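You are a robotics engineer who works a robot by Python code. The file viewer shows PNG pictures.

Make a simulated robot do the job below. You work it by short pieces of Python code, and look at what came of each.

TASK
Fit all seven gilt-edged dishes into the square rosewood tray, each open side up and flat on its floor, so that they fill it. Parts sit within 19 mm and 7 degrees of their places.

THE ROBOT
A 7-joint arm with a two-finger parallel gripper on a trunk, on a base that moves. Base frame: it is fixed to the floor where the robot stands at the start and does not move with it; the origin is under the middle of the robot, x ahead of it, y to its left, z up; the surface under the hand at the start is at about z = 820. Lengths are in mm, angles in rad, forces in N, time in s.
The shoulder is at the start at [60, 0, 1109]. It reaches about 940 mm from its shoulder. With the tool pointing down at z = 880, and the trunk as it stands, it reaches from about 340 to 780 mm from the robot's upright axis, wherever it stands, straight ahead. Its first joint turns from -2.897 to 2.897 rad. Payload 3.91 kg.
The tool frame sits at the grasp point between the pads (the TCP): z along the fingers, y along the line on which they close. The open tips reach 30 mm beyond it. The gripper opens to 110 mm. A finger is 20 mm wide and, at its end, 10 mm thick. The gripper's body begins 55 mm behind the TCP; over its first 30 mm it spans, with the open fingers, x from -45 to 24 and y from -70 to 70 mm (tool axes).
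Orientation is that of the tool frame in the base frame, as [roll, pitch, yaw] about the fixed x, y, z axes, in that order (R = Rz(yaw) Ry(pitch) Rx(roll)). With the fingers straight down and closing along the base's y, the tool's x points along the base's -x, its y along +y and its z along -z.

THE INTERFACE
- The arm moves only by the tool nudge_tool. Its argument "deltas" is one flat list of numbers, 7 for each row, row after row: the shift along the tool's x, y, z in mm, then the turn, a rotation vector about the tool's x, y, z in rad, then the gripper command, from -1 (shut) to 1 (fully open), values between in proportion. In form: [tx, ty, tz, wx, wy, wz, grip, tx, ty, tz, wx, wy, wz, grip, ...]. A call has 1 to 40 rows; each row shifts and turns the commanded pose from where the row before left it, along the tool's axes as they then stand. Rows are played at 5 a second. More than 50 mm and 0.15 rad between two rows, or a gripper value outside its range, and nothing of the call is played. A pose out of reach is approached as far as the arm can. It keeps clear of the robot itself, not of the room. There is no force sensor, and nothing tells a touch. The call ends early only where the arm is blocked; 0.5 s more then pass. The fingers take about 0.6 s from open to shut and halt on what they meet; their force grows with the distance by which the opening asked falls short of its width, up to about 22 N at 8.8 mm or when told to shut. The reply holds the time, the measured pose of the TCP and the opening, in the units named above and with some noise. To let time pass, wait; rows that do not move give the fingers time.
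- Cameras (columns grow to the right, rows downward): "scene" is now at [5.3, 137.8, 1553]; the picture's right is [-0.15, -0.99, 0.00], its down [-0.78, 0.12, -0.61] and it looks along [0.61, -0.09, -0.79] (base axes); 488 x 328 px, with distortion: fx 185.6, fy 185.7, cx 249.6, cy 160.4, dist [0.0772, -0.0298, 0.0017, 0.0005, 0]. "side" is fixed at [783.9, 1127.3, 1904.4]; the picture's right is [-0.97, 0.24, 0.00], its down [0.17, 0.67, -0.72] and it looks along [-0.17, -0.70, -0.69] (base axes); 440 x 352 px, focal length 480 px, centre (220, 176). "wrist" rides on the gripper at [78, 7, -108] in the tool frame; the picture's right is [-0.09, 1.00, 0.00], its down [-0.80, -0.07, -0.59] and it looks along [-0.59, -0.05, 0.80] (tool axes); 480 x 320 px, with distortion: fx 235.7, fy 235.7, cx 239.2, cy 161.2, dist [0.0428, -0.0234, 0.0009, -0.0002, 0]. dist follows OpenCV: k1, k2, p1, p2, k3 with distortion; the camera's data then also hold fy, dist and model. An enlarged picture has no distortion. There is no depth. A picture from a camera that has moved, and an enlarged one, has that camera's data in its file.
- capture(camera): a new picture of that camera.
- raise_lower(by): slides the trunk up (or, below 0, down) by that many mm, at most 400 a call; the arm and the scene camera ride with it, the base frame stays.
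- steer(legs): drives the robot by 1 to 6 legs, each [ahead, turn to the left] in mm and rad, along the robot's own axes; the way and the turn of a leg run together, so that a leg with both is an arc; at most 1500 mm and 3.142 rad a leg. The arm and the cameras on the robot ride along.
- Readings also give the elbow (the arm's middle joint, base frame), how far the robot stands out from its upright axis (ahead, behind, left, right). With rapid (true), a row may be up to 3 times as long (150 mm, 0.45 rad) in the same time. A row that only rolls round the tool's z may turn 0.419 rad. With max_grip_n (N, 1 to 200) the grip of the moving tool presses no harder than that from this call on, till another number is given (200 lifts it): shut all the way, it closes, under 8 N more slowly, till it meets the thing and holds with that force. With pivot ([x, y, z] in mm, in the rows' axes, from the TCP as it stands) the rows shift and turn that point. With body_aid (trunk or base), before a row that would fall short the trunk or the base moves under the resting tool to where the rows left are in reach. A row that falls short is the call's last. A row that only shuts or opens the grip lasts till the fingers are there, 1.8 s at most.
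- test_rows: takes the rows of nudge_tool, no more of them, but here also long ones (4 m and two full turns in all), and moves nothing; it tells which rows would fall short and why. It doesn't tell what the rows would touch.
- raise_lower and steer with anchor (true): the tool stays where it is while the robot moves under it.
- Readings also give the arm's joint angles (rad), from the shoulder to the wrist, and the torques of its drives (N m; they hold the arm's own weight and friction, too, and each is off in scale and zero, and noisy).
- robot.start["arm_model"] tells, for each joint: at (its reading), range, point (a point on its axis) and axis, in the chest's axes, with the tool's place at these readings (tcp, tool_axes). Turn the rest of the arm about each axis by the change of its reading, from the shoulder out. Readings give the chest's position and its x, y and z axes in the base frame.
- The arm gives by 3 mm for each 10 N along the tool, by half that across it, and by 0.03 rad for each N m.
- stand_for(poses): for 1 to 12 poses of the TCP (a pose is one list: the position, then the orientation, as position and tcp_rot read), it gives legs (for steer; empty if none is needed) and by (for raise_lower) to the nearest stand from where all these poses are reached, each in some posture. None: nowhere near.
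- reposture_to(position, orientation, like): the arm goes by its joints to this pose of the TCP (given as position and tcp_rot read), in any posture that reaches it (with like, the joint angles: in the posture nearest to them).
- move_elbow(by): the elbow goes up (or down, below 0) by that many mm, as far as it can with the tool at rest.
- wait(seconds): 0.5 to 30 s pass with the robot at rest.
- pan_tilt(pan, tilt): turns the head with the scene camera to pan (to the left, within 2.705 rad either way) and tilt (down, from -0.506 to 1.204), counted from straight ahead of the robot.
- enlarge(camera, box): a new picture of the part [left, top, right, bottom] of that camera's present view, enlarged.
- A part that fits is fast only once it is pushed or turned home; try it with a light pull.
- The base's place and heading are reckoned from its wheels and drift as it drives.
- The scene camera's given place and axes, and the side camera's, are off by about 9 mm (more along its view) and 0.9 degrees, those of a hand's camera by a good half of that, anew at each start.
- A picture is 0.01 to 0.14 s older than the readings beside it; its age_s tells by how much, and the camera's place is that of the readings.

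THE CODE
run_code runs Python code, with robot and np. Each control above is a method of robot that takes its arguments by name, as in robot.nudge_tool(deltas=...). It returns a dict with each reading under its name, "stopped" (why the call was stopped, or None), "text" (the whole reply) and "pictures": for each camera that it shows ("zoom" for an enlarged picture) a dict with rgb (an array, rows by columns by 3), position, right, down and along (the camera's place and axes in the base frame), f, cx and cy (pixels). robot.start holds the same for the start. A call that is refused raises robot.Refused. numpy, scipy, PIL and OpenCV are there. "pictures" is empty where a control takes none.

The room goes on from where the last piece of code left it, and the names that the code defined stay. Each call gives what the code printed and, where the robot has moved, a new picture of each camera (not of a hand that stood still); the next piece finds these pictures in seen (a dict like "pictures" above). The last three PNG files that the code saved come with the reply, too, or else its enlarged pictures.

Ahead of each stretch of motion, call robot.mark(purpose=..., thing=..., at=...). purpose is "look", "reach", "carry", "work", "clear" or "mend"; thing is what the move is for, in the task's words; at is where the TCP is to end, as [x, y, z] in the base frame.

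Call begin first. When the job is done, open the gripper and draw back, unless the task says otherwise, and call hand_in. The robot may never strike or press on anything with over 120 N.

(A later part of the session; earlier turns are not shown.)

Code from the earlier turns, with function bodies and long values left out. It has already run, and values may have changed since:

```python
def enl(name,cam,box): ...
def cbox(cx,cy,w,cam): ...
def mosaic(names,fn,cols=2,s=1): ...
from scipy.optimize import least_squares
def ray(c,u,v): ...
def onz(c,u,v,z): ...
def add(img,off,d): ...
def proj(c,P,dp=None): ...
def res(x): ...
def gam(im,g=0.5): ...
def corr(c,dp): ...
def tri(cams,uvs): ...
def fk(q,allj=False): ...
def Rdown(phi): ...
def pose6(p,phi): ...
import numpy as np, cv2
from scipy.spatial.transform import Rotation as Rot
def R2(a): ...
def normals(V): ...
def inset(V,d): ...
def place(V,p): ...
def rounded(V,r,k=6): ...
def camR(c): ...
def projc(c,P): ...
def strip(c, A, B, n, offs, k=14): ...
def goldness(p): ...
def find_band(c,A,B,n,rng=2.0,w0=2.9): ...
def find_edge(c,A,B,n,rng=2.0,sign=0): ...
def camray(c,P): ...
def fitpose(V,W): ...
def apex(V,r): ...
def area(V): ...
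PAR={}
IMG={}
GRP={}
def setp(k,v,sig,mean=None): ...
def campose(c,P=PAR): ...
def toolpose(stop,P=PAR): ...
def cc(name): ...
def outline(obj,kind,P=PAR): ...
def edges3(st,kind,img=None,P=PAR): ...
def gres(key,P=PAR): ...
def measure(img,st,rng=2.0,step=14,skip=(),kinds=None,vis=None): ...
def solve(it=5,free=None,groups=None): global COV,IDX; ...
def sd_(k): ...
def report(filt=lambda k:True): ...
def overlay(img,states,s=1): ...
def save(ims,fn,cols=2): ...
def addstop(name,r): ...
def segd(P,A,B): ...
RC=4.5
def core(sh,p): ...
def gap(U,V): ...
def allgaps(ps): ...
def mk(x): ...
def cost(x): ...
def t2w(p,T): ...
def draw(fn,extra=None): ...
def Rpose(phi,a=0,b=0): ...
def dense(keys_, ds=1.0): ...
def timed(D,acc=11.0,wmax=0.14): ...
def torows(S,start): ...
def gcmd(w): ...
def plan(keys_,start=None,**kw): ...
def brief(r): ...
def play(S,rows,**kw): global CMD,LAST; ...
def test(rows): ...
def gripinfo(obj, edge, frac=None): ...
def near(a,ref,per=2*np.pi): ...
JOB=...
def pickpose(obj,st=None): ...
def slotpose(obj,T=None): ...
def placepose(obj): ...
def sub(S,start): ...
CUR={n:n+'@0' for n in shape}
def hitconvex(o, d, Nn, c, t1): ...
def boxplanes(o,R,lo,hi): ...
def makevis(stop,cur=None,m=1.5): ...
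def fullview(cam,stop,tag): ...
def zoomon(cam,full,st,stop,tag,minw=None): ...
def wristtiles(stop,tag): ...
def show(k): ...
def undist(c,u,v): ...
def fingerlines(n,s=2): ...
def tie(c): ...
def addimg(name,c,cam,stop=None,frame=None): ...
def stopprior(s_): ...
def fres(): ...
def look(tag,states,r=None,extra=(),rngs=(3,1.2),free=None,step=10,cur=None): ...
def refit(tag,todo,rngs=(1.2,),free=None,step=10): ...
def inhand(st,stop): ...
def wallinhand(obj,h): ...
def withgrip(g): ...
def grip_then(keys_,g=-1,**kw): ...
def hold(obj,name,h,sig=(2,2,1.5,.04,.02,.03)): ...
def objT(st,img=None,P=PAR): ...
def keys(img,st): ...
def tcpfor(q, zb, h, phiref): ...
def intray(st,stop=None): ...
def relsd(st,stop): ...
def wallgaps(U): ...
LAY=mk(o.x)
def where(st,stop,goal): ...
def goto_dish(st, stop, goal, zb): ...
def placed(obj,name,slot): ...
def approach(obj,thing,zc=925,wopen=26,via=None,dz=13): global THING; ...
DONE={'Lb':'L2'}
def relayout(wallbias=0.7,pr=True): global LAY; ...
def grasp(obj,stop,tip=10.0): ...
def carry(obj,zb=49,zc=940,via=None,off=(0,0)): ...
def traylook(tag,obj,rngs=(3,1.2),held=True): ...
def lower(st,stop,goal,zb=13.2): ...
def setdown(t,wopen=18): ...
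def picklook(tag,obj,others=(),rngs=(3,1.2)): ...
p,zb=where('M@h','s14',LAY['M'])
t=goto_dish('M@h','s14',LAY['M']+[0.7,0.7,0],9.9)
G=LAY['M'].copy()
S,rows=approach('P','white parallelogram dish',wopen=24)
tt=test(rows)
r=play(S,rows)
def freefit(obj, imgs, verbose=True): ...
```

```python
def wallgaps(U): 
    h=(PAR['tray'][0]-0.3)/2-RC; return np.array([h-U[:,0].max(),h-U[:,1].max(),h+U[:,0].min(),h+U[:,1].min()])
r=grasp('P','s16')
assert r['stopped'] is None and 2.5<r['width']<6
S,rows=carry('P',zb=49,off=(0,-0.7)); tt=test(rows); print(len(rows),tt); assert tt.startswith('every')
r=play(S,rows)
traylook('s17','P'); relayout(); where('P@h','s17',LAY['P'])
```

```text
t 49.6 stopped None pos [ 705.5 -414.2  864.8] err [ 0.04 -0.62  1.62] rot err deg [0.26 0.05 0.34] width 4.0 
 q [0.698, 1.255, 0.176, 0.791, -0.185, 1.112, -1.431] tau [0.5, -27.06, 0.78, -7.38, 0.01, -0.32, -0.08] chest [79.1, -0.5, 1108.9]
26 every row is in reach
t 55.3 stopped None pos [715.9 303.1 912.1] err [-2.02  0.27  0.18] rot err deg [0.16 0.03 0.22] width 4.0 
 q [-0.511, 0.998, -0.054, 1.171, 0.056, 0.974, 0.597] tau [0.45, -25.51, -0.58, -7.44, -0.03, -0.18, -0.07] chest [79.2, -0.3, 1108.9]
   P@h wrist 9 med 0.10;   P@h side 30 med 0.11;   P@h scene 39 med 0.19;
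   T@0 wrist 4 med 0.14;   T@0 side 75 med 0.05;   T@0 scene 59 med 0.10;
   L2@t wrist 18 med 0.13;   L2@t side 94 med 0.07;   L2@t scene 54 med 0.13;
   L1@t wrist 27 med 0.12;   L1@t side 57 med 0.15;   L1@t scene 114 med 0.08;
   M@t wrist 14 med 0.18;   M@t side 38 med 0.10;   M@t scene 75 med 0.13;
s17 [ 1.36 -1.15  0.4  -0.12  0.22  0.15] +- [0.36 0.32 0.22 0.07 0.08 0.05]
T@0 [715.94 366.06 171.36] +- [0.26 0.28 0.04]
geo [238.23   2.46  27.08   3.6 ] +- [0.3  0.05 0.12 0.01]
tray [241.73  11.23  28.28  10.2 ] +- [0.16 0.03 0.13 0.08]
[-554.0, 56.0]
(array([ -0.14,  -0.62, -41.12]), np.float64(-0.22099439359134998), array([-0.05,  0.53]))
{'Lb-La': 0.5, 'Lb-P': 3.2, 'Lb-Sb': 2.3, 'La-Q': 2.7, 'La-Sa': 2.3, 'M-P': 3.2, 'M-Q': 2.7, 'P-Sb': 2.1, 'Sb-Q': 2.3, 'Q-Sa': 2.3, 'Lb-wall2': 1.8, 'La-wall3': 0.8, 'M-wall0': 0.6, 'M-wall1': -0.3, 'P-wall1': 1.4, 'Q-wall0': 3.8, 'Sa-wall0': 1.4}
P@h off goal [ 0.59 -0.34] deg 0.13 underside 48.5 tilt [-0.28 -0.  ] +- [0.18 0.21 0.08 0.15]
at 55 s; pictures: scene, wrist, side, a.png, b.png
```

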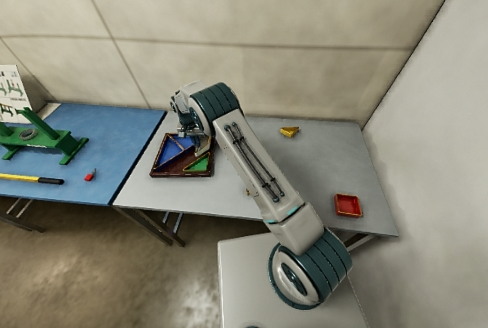

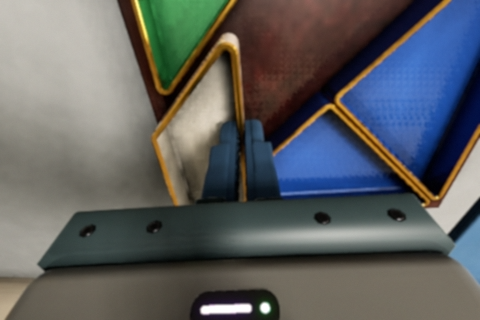

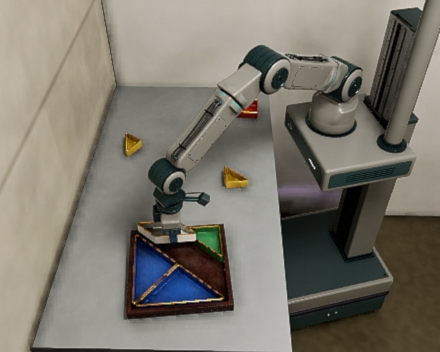

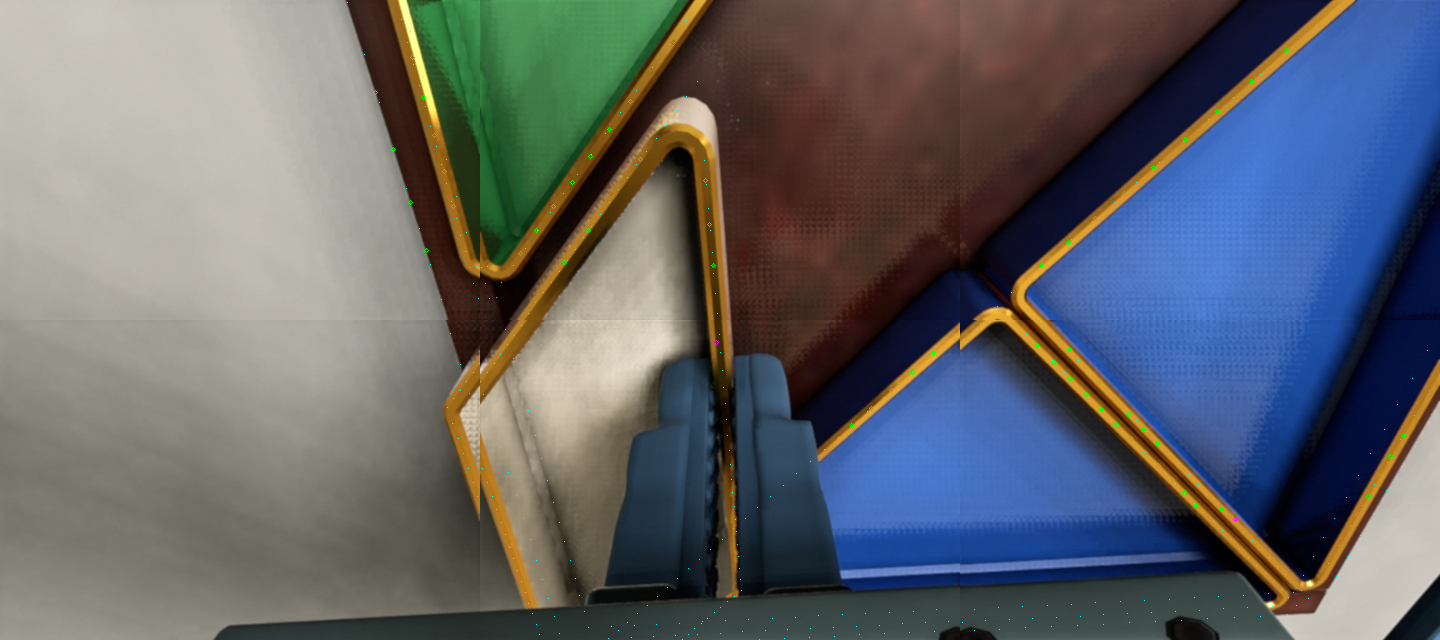

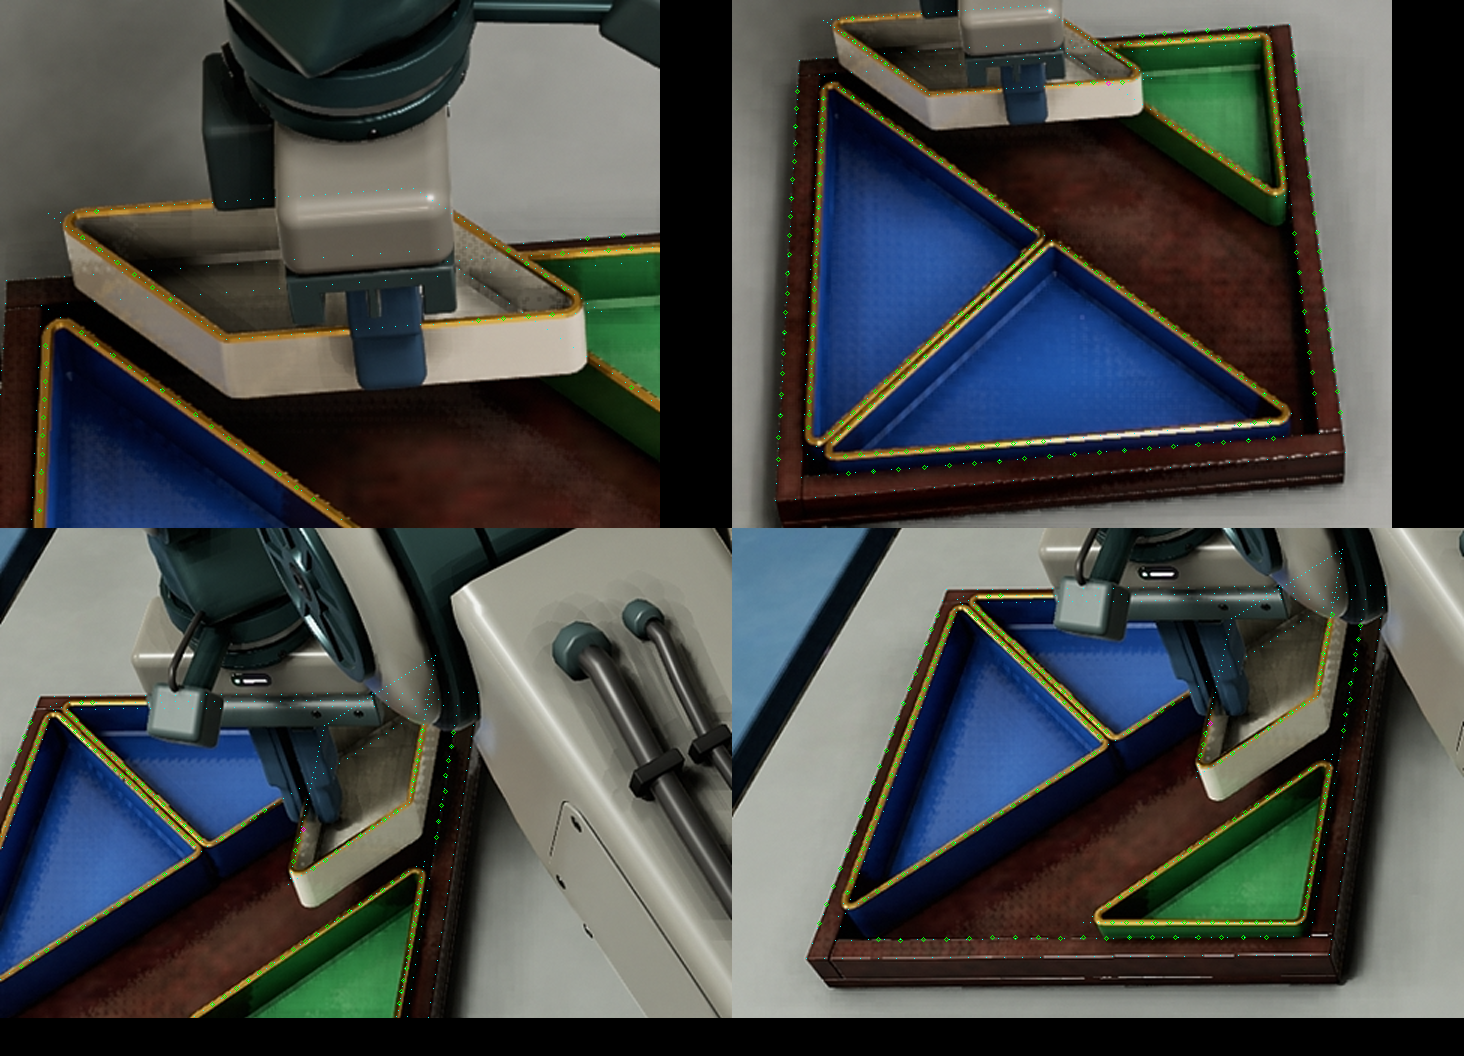

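```python
r=lower('P@h','s17',LAY['P']+[0.8,-0.8,0]); assert r['stopped'] is None
traylook('s18','P'); relayout(pr=False); p,zb=where('P@h','s18',LAY['P'])
assert np.abs(p[:2]-LAY['P'][:2]).max()<2 and abs(zb-13.2)<1.5
t=goto_dish('P@h','s18',LAY['P']+[-0.6,0.6,0],9.9)
r=setdown(t,16); placed('P','P@t','P'); DONE['P']='P'; G=LAY['P'].copy()
traylook('s19','P',held=False); where('P@t','s19',G); relayout()
```

```text
P@h off goal [-0.21  0.46] deg 0.13 underside 48.5 tilt [-0.28 -0.  ] +- [0.18 0.21 0.08 0.15]
t 57.1 stopped None pos [714.8 304.1 876.9] err [-3.05  0.75  0.33] rot err deg [0.04 0.05 0.35] width 4.0 
 q [-0.511, 1.054, -0.051, 1.168, 0.058, 0.922, 0.597] tau [0.37, -25.52, -0.72, -7.81, -0.02, -0.09, -0.03] chest [79.2, -0.2, 1108.9]
   P@h wrist 9 med 0.55;   P@h side 30 med 0.06;   P@h scene 41 med 0.19;
   T@0 wrist 10 med 0.16;   T@0 side 73 med 0.05;   T@0 scene 71 med 0.15;
   L2@t wrist 13 med 0.01;   L2@t side 97 med 0.10;   L2@t scene 51 med 0.15;
   L1@t wrist 14 med 0.08;   L1@t side 57 med 0.15;   L1@t scene 112 med 0.07;
   M@t wrist 13 med 0.09;   M@t side 36 med 0.12;   M@t scene 90 med 0.17;
s18 [ 1.68 -1.67  0.78  0.05  0.14  0.05] +- [0.31 0.29 0.2  0.07 0.08 0.05]
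T@0 [715.92 366.31 171.37] +- [0.24 0.26 0.04]
geo [238.4    2.47  27.08   3.6 ] +- [0.28 0.05 0.12 0.01]
tray [241.82  11.23  28.29  10.2 ] +- [0.15 0.03 0.13 0.08]
[-554.0, 56.0]
(array([ -0.29,  -0.76, -40.86]), np.float64(-0.33953407761914073), array([-0.29,  0.21]))
P@h off goal [ 1.32 -0.57] deg -0.11 underside 13.9 tilt [-0.07 -0.34] +- [0.15 0.16 0.07 0.13]
P@h off goal [ 1.92 -1.17] deg -0.11 underside 13.9 tilt [-0.07 -0.34] +- [0.15 0.16 0.07 0.13]
t 57.9 stopped None pos [717.7 301.8 874.7] err [-1.81 -0.08  2.15] rot err deg [ 0.03 -0.01  0.23] width 4.0 
 q [-0.51, 1.059, -0.052, 1.166, 0.058, 0.916, 0.595] tau [-0.25, -24.48, -0.65, -7.51, -0.07, -0.19, -0.05] chest [79.2, -0.2, 1109.0]
t 58.5 stopped None pos [717.8 302.  874.4] err [-1.71  0.12  1.85] rot err deg [-0.05 -0.11  0.35] width 15.7 
 q [-0.51, 1.061, -0.054, 1.164, 0.056, 0.918, 0.597] tau [0.46, -24.31, -0.31, -7.35, 0.06, -0.1, -0.08] chest [79.1, -0.3, 1108.9]
   P@t wrist 16 med 0.23;   P@t side 30 med 0.06;   P@t scene 46 med 0.11;
   T@0 wrist 8 med 0.13;   T@0 side 73 med 0.05;   T@0 scene 54 med 0.12;
   L2@t wrist 12 med 0.05;   L2@t side 95 med 0.10;   L2@t scene 52 med 0.13;
   L1@t wrist 13 med 0.06;   L1@t side 57 med 0.13;   L1@t scene 108 med 0.05;
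   M@t wrist 13 med 0.06;   M@t side 44 med 0.10;   M@t scene 90 med 0.15;
s19 [ 0.67 -1.03 -0.44  0.08  0.02  0.01] +- [0.29 0.27 0.2  0.08 0.1  0.05]
T@0 [715.93 366.47 171.38] +- [0.22 0.24 0.04]
geo [238.39   2.46  27.07   3.6 ] +- [0.26 0.04 0.12 0.01]
tray [241.87  11.23  28.31  10.24] +- [0.15 0.03 0.13 0.08]
[-554.0, 56.0]
P@t off goal [-0.87  0.92] deg -0.46 underside 10.2 tilt [ 0. -0.] +- [0.1  0.08 0.05 0.  ]
{'Lb-La': 0.5, 'Lb-P': 3.3, 'Lb-Sb': 2.4, 'La-Q': 2.7, 'La-Sa': 2.4, 'M-P': 3.8, 'M-Q': 2.7, 'P-Sb': 2.2, 'Sb-Q': 2.4, 'Q-Sa': 2.4, 'Lb-wall2': 1.8, 'La-wall3': 0.8, 'M-wall0': 0.6, 'M-wall1': -0.4, 'P-wall1': -0.1, 'Q-wall0': 4.0, 'Sa-wall0': 1.5}
at 59 s; pictures: scene, wrist, side, a.png, b.png
```

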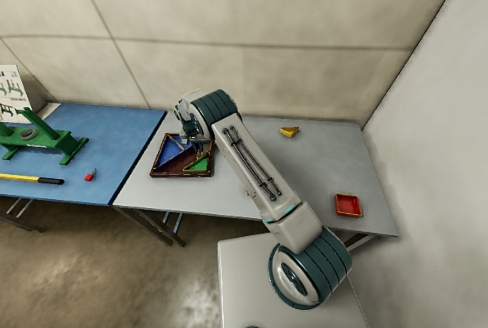

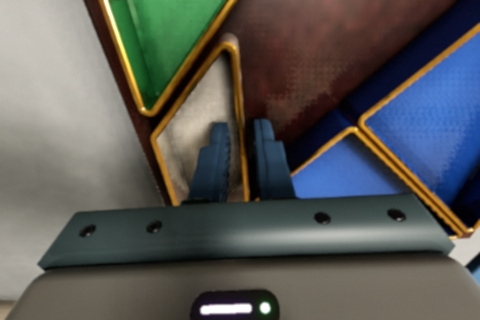

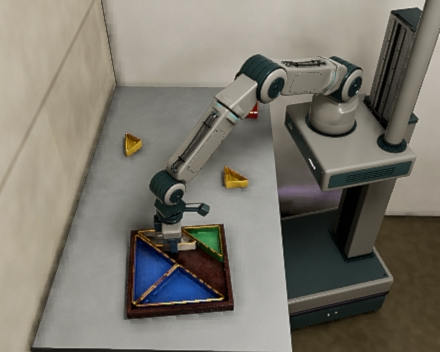

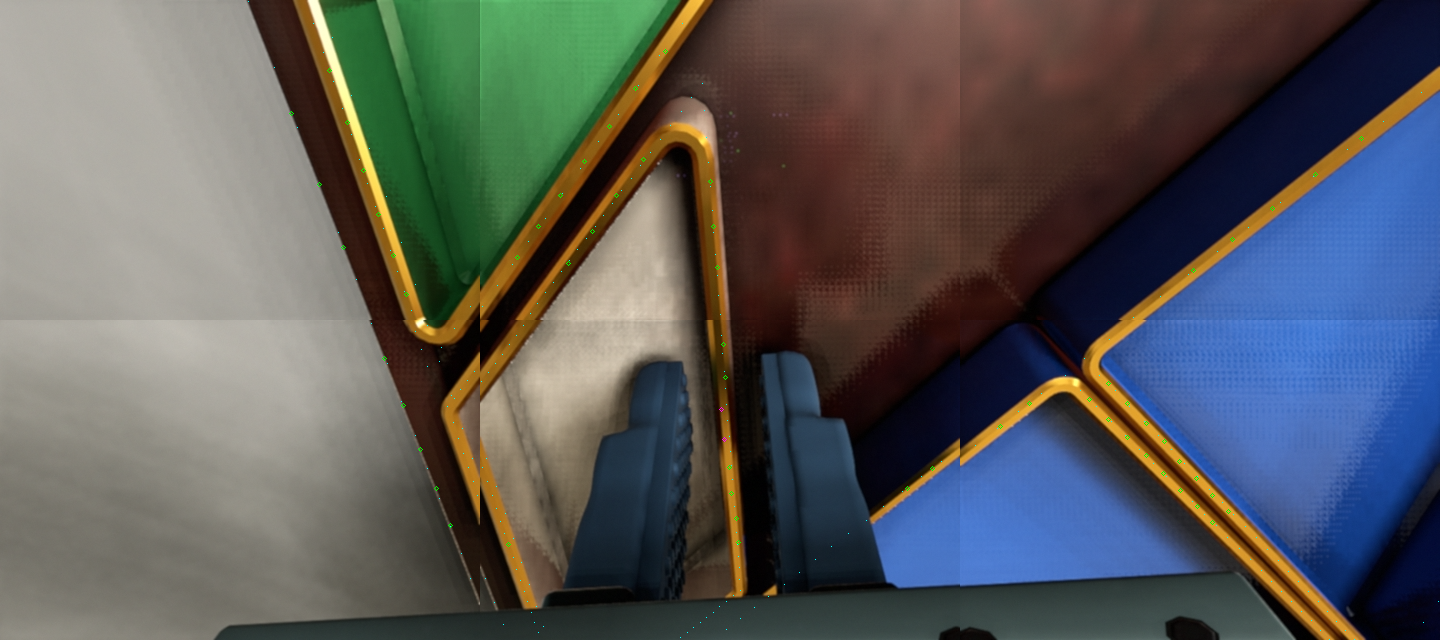

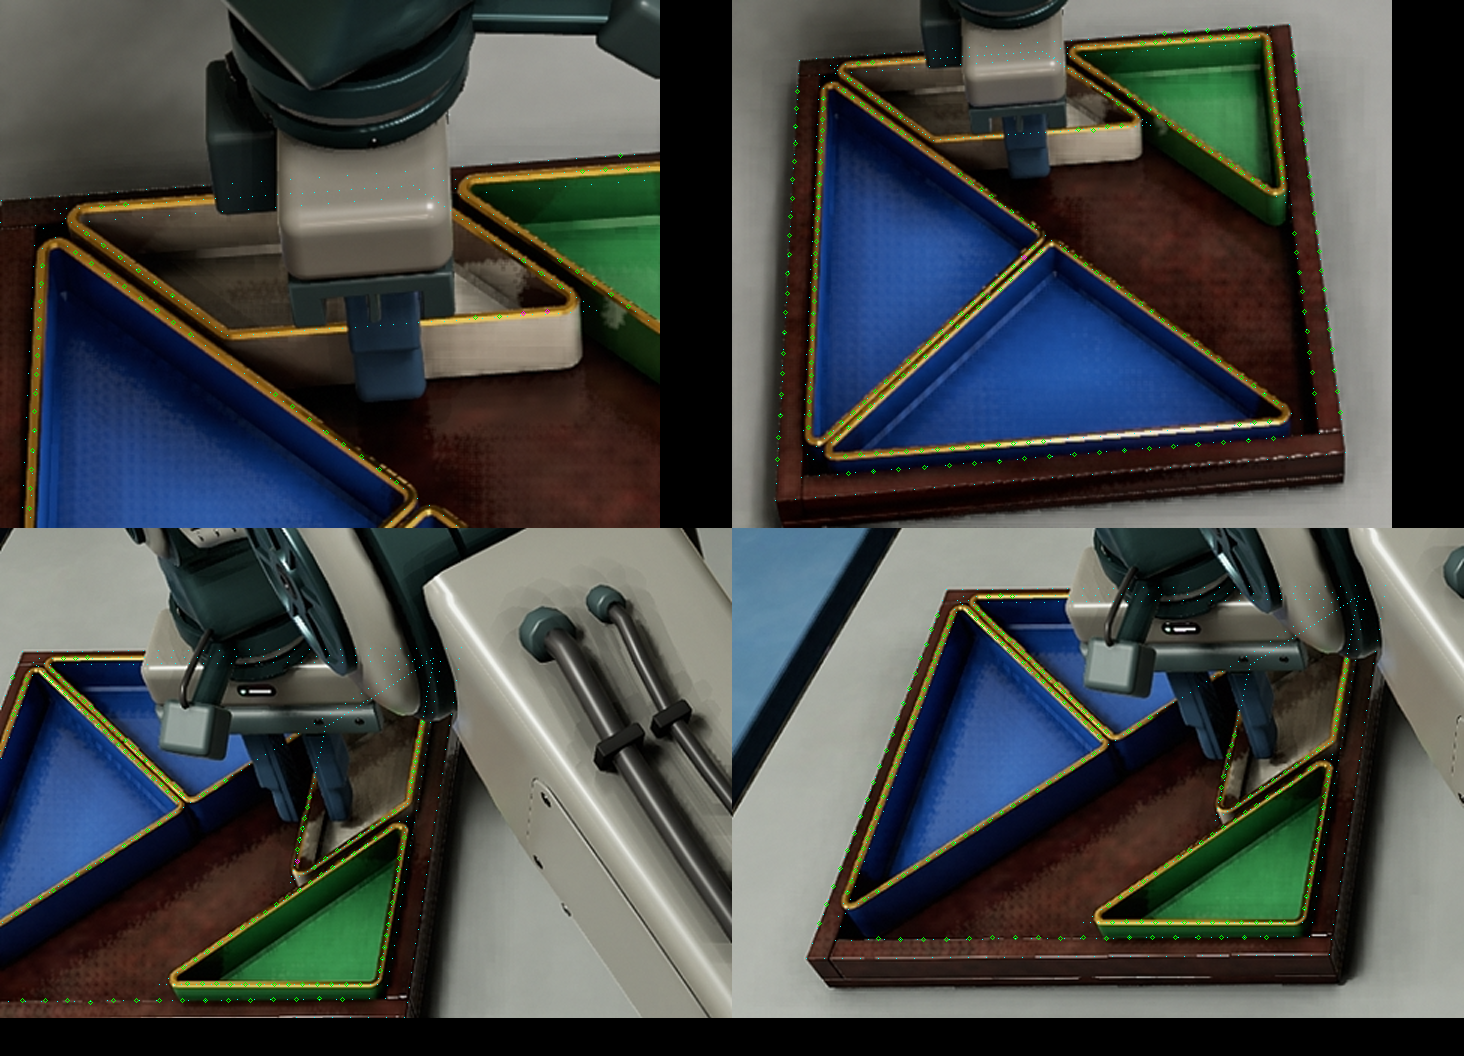

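```python
JOB['S2']=('Sb',2,0.37,170,46)
S,rows=approach('S2','small yellow triangular dish',wopen=22); tt=test(rows); print(len(rows),tt); assert tt.startswith('every')
r=play(S,rows)
picklook('s20','S2'); relayout()
for o in DONE.values(): freefit(o,[n for n in IMG if n.startswith('s20')])
```

```text
15 every row is in reach
t 62.1 stopped None pos [487.4  95.  893.7] err [-1.64 -0.26  0.08] rot err deg [-0.05 -0.11  0.26] width 21.8 
 q [-0.305, 0.511, -0.042, 2.328, 0.063, 0.302, 0.374] tau [-0.17, -14.27, -0.52, -3.72, 0.0, -0.15, -0.04] chest [79.2, -0.3, 1108.9]
   S2@0 wrist 16 med 0.13;
   T@0 side 79 med 0.05;   T@0 scene 38 med 0.10;
   L2@t side 69 med 0.08;   L2@t scene 69 med 0.12;
   L1@t side 57 med 0.15;   L1@t scene 69 med 0.05;
   M@t side 45 med 0.15;   M@t scene 45 med 0.15;
   P@t side 42 med 0.15;   P@t scene 42 med 0.18;
s20 [ 0.69  0.43  0.31 -0.01 -0.   -0.02] +- [0.35 0.31 0.6  0.11 0.11 0.11]
S2@0 [487.13  69.62 -54.36] +- [0.23 0.26 0.21]
T@0 [715.91 366.48 171.39] +- [0.22 0.23 0.04]
geo [238.38   2.46  27.06   3.6 ] +- [0.25 0.04 0.12 0.01]
tray [241.87  11.24  28.33  10.29] +- [0.15 0.03 0.13 0.08]
[-554.0, 56.0]
(array([ -0.65,  -0.07, -71.44]), np.float64(-0.02235357390785136), array([-0.04, -0.12]))
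{'Lb-La': 0.5, 'Lb-P': 3.2, 'Lb-Sb': 2.4, 'La-Q': 2.7, 'La-Sa': 2.4, 'M-P': 3.8, 'M-Q': 2.7, 'P-Sb': 2.2, 'Sb-Q': 2.4, 'Q-Sa': 2.4, 'Lb-wall2': 1.8, 'La-wall3': 0.8, 'M-wall0': 0.6, 'M-wall1': -0.4, 'P-wall1': -0.1, 'Q-wall0': 4.1, 'Sa-wall0': 1.5}
L2 shift [-0.   -0.17  0.02] tilt deg [-0.09 -0.08  0.03] rms 0.41 -> 0.36
L1 shift [-0.03 -0.05  0.06] tilt deg [-0.03  0.04  0.02] rms 0.45 -> 0.43
M shift [ 0.21  0.04 -0.06] tilt deg [ 0.06 -0.28 -0.  ] rms 0.53 -> 0.50
P shift [ 0.16 -0.22  0.15] tilt deg [-0.23  0.2   0.14] rms 0.65 -> 0.46
at 62 s; pictures: scene, wrist, side, a.png, b.png
```

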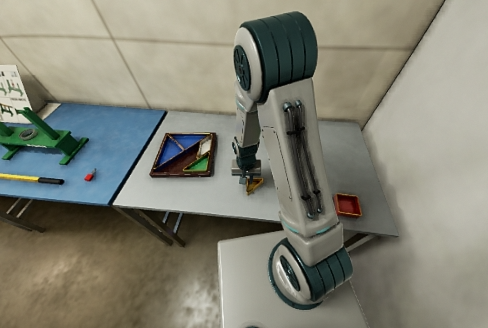

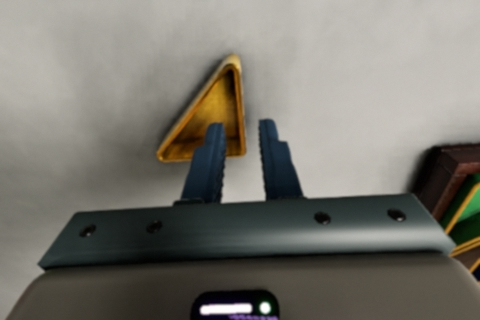

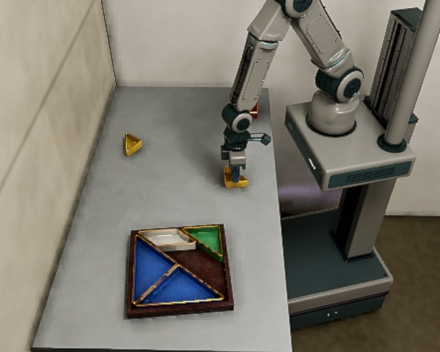

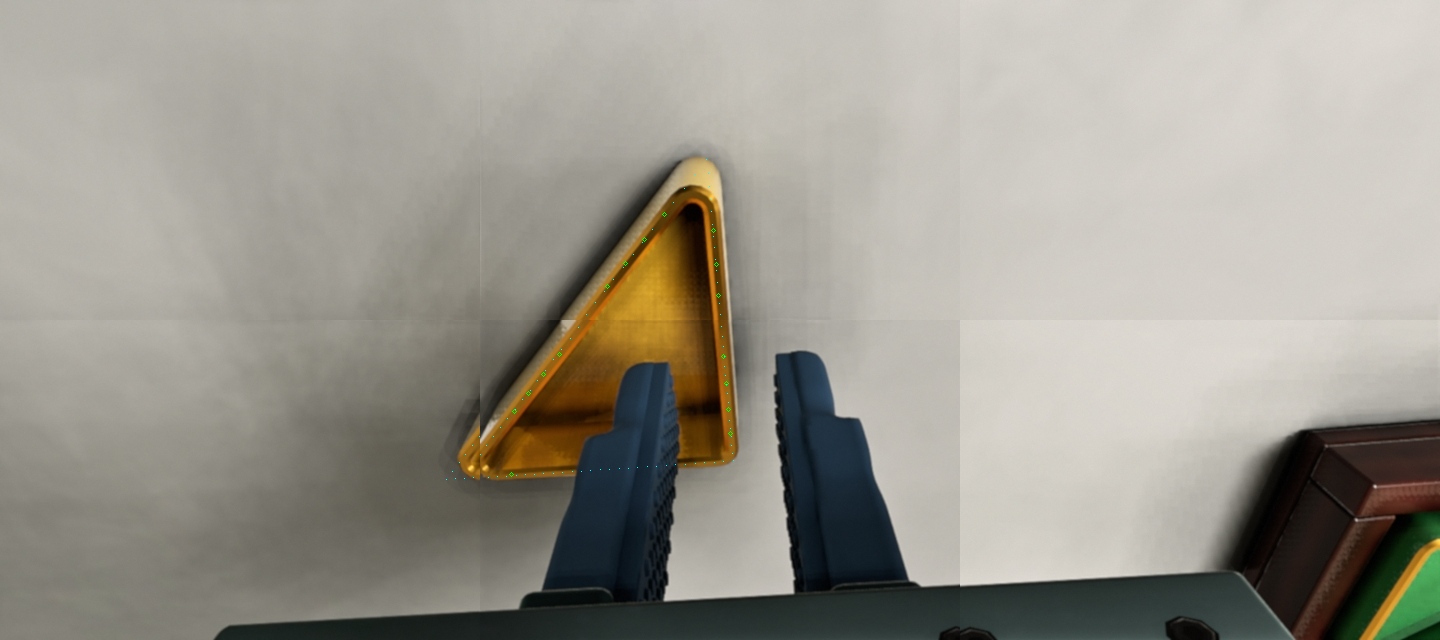

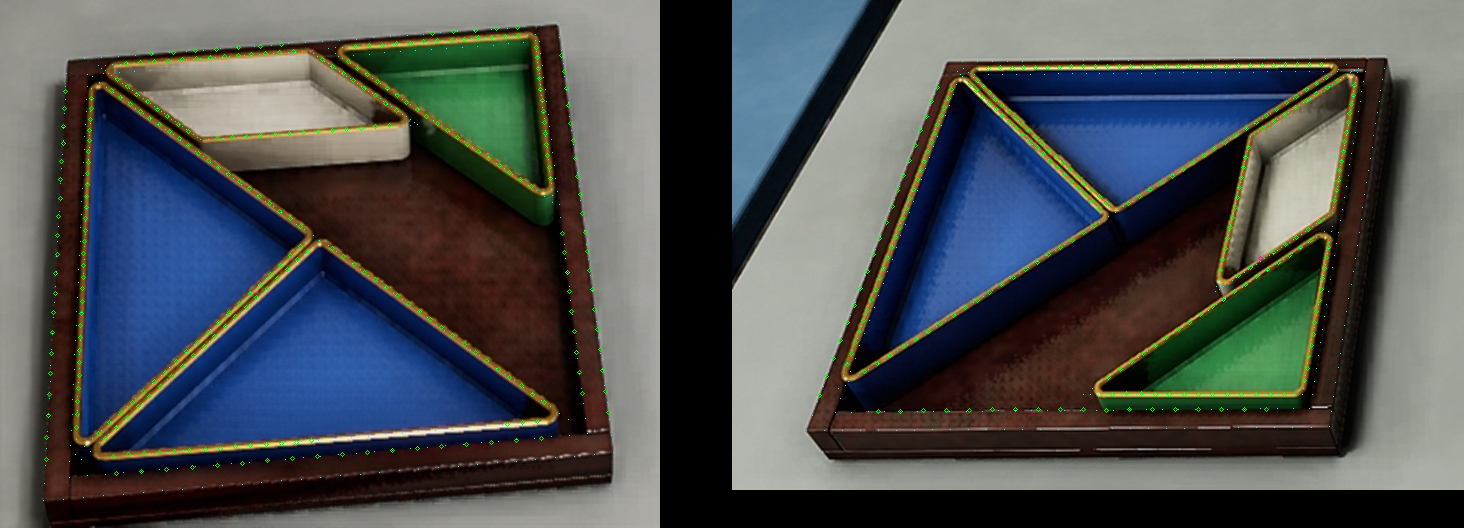

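```python
r=grasp('S2','s20')
assert r['stopped'] is None and 2.5<r['width']<6
S,rows=carry('S2',zb=49,off=(1.0,-0.4)); tt=test(rows); print(len(rows),tt); assert tt.startswith('every')
r=play(S,rows)
traylook('s21','S2'); relayout(); where('S2@h','s21',LAY['Sb'])
```

```text
t 63.9 stopped None pos [486.8  93.2 863.4] err [-2.89 -2.03  1.21] rot err deg [-0.05 -0.11  0.29] width 3.8 
 q [-0.291, 0.6, -0.031, 2.321, 0.068, 0.22, 0.363] tau [0.47, -15.12, 0.04, -2.8, 0.05, -0.24, -0.06] chest [79.1, -0.4, 1108.9]
16 every row is in reach
t 67.6 stopped None pos [691.1 345.1 911.7] err [-1.54 -1.3   0.13] rot err deg [0.15 0.04 0.16] width 3.8 
 q [-0.483, 0.998, 0.14, 1.178, -0.14, 0.97, 0.002] tau [-0.31, -24.26, 0.69, -7.67, 0.02, -0.1, 0.0] chest [79.2, -0.2, 1108.9]
   S2@h wrist 12 med 0.09;   S2@h side 20 med 0.06;   S2@h scene 36 med 0.14;
   T@0 wrist 27 med 0.11;   T@0 side 73 med 0.10;   T@0 scene 68 med 0.10;
   L2@t wrist 13 med 0.12;   L2@t side 90 med 0.07;   L2@t scene 24 med 0.13;
   L1@t wrist 22 med 0.14;   L1@t side 64 med 0.15;   L1@t scene 92 med 0.05;
   M@t wrist 19 med 0.11;   M@t side 27 med 0.10;   M@t scene 86 med 0.10;
   P@t wrist 36 med 0.11;   P@t side 23 med 0.10;   P@t scene 80 med 0.15;
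s21 [ 0.52  0.24  0.61 -0.21  0.09 -0.13] +- [0.25 0.23 0.18 0.06 0.07 0.04]
T@0 [715.9  366.52 171.39] +- [0.21 0.22 0.03]
geo [238.72   2.52  27.06   3.6 ] +- [0.23 0.04 0.12 0.01]
tray [241.9   11.24  28.35  10.32] +- [0.15 0.03 0.13 0.08]
[-554.0, 56.0]
(array([  0.74,  -1.15, -40.19]), np.float64(-0.19482473907521553), array([ 0.05, -0.09]))
{'Lb-La': 0.5, 'Lb-P': 3.2, 'Lb-Sb': 2.5, 'La-Q': 2.7, 'La-Sa': 2.5, 'M-P': 3.9, 'M-Q': 2.7, 'P-Sb': 2.3, 'Sb-Q': 2.5, 'Q-Sa': 2.5, 'Lb-wall2': 1.8, 'La-wall3': 0.8, 'M-wall0': 0.6, 'M-wall1': -0.4, 'P-wall1': -0.1, 'Q-wall0': 4.1, 'Sa-wall0': 1.6}
S2@h off goal [3.34 0.62] deg -0.17 underside 49.6 tilt [0.17 0.15] +- [0.28 0.31 0.19 0.25]
at 68 s; pictures: scene, wrist, side, a.png, b.png
```

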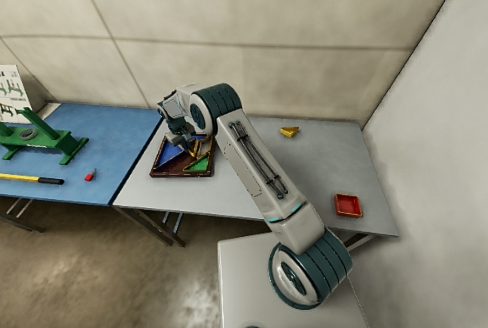

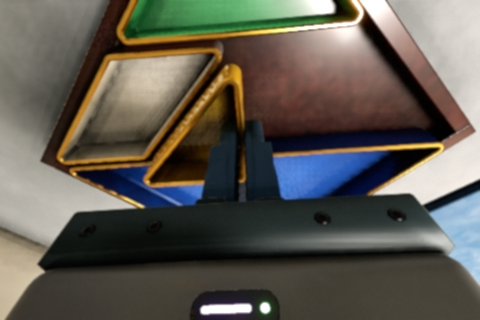

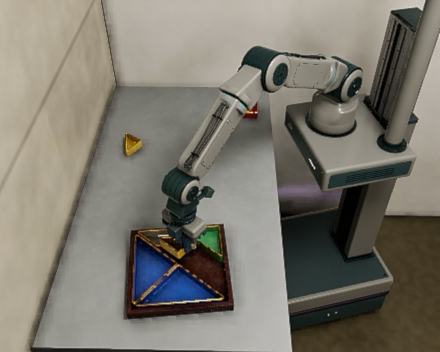

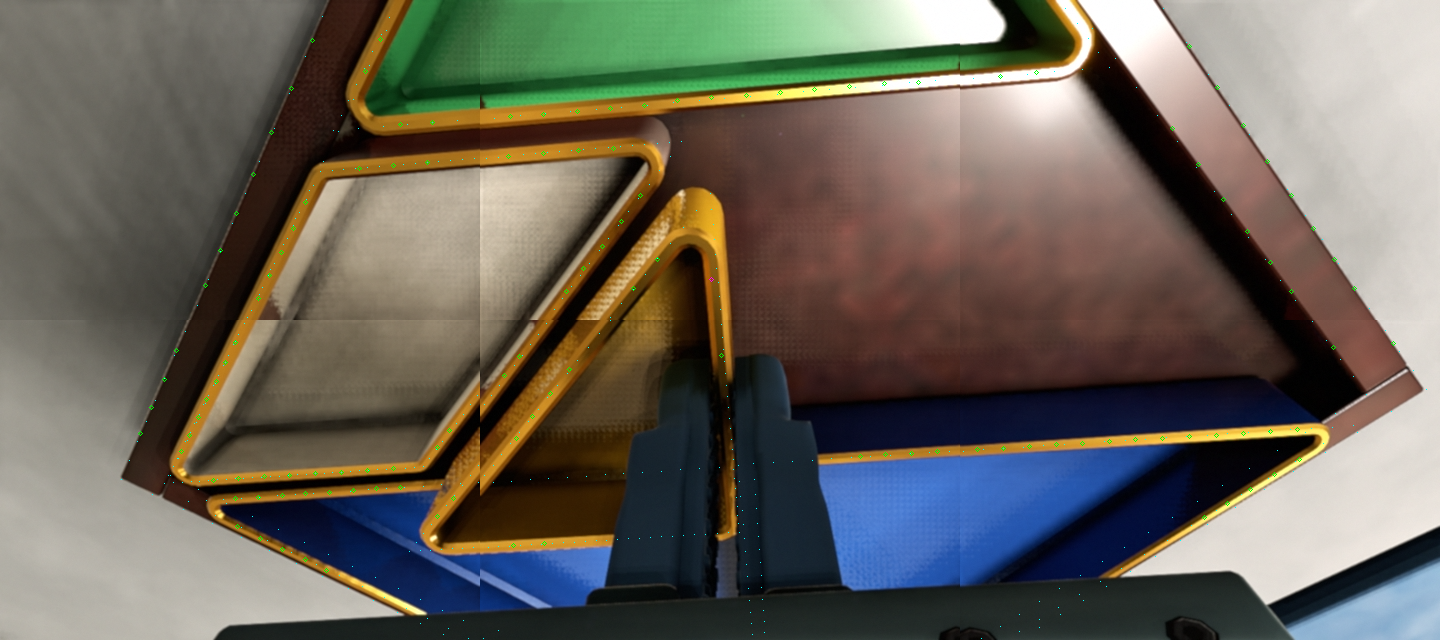

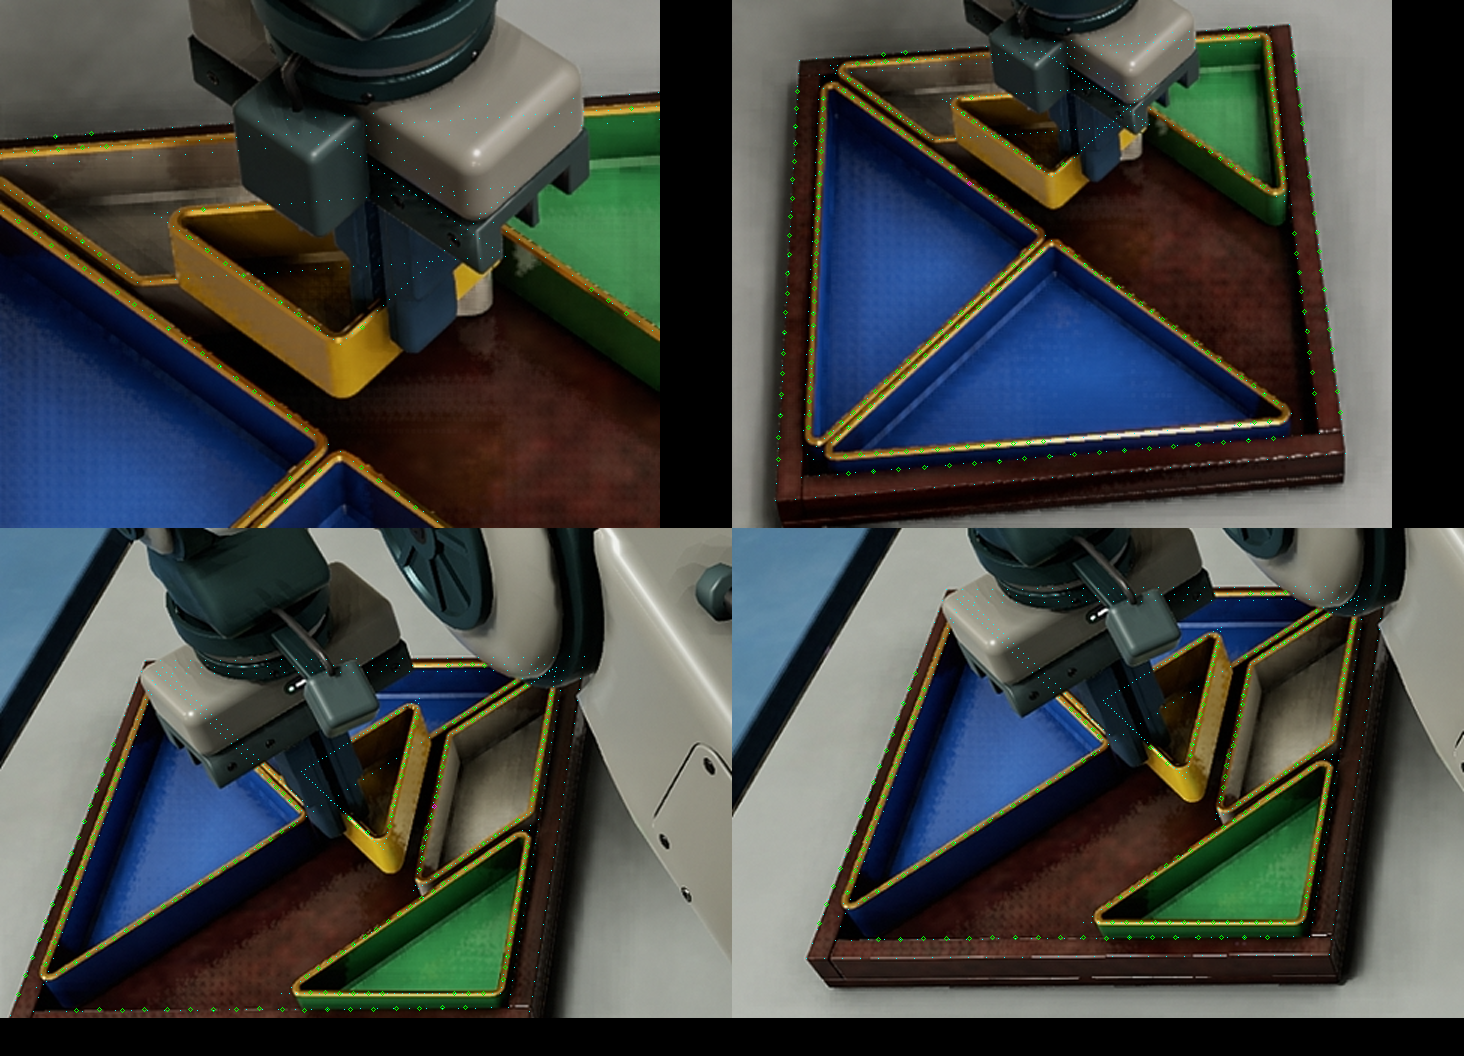

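```python
r=lower('S2@h','s21',LAY['Sb']+[1.2,-0.4,0]); assert r['stopped'] is None
traylook('s22','S2'); relayout(pr=False); p,zb=where('S2@h','s22',LAY['Sb'])
assert np.abs(p[:2]-LAY['Sb'][:2]).max()<2.6 and abs(zb-13.2)<1.5
t=goto_dish('S2@h','s22',LAY['Sb']+[-2.2,0.8,0],10.0)
r=setdown(t,16); placed('S2','S2@t','Sb'); setp('S2@t',t2w(LAY['Sb']+[-2.2,0.8,0],PAR['T@0']),[10,10,.1]); DONE['Sb']='S2'; G=LAY['Sb'].copy()
traylook('s23','S2',held=False,rngs=(2,1.2)); where('S2@t','s23',G); relayout()
```

```text
S2@h off goal [2.14 1.02] deg -0.17 underside 49.6 tilt [0.17 0.15] +- [0.28 0.31 0.19 0.25]
t 69.1 stopped None pos [693.3 346.9 876.3] err [-1.55 -0.14  1.1 ] rot err deg [ 0.15  0.04 -0.01] width 3.8 
 q [-0.489, 1.063, 0.134, 1.161, -0.143, 0.925, 0.003] tau [0.14, -25.83, 0.78, -7.4, -0.07, -0.26, 0.0] chest [79.3, -0.2, 1108.9]
   S2@h wrist 12 med 0.15;   S2@h side 20 med 0.05;   S2@h scene 34 med 0.13;
   T@0 wrist 19 med 0.12;   T@0 side 71 med 0.10;   T@0 scene 71 med 0.10;
   L2@t wrist 8 med 0.06;   L2@t side 94 med 0.05;   L2@t scene 8 med 0.05;
   L1@t wrist 16 med 0.13;   L1@t side 75 med 0.15;   L1@t scene 79 med 0.05;
   M@t wrist 19 med 0.09;   M@t side 19 med 0.10;   M@t scene 88 med 0.15;
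   P@t wrist 35 med 0.12;   P@t side 19 med 0.10;   P@t scene 66 med 0.15;
s22 [ 0.3  -0.58 -0.38 -0.21  0.12 -0.12] +- [0.24 0.22 0.18 0.06 0.06 0.04]
T@0 [715.91 366.56 171.39] +- [0.2  0.22 0.03]
geo [238.85   2.54  27.06   3.6 ] +- [0.22 0.03 0.12 0.01]
tray [241.93  11.24  28.35  10.32] +- [0.14 0.03 0.13 0.08]
[-554.0, 56.0]
(array([  0.53,  -1.18, -40.4 ]), np.float64(-0.3429461136713442), array([0.2 , 0.27]))
S2@h off goal [ 1.5  -0.78] deg -0.30 underside 13.0 tilt [-0.17  0.06] +- [0.22 0.27 0.14 0.2 ]
S2@h off goal [ 3.7  -1.58] deg -0.30 underside 13.0 tilt [-0.17  0.06] +- [0.22 0.27 0.14 0.2 ]
t 70.1 stopped None pos [695.5 343.6 873.3] err [-2.67 -1.24  1.12] rot err deg [ 0.19 -0.    0.15] width 3.8 
 q [-0.482, 1.072, 0.136, 1.152, -0.147, 0.927, -0.01] tau [-0.69, -24.63, 0.79, -6.85, 0.05, -0.24, 0.0] chest [79.2, -0.3, 1108.9]
t 70.7 stopped None pos [695.2 344.1 872.9] err [-2.97 -0.74  0.72] rot err deg [ 0.08 -0.16  0.32] width 16.0 
 q [-0.483, 1.072, 0.134, 1.152, -0.148, 0.925, -0.009] tau [0.28, -24.31, 0.75, -7.25, 0.02, -0.15, -0.07] chest [79.1, -0.2, 1108.9]
   S2@t wrist 16 med 0.17;   S2@t side 20 med 0.15;   S2@t scene 38 med 0.18;
   T@0 wrist 17 med 0.11;   T@0 side 72 med 0.05;   T@0 scene 69 med 0.10;
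   L2@t wrist 9 med 0.05;   L2@t side 96 med 0.07;   L2@t scene 8 med 0.04;
   L1@t wrist 15 med 0.11;   L1@t side 75 med 0.13;   L1@t scene 82 med 0.05;
   M@t wrist 18 med 0.08;   M@t side 20 med 0.10;   M@t scene 90 med 0.18;
   P@t wrist 35 med 0.15;   P@t side 23 med 0.12;   P@t scene 66 med 0.15;
s23 [ 1.34  0.28  0.09 -0.17  0.15 -0.23] +- [0.23 0.21 0.17 0.06 0.07 0.04]
T@0 [715.91 366.6  171.39] +- [0.2  0.21 0.03]
geo [239.04   2.58  27.06   3.6 ] +- [0.21 0.03 0.12 0.01]
tray [241.95  11.24  28.36  10.32] +- [0.14 0.03 0.13 0.07]
[-554.0, 56.0]
S2@t off goal [-2.28  0.87] deg 0.24 underside 10.3 tilt [0. 0.] +- [0.15 0.09 0.18 0.  ]
{'Lb-La': 0.5, 'Lb-P': 3.2, 'Lb-Sb': 1.3, 'La-Q': 2.8, 'La-Sa': 3.0, 'M-P': 3.9, 'M-Q': 2.8, 'P-Sb': 1.3, 'Sb-Q': 3.0, 'Q-Sa': 3.0, 'Lb-wall2': 1.8, 'La-wall3': 0.8, 'M-wall0': 0.6, 'M-wall1': -0.4, 'P-wall1': -0.0, 'Sa-wall0': 2.1}
at 71 s; pictures: scene, wrist, side, a.png, b.png
```

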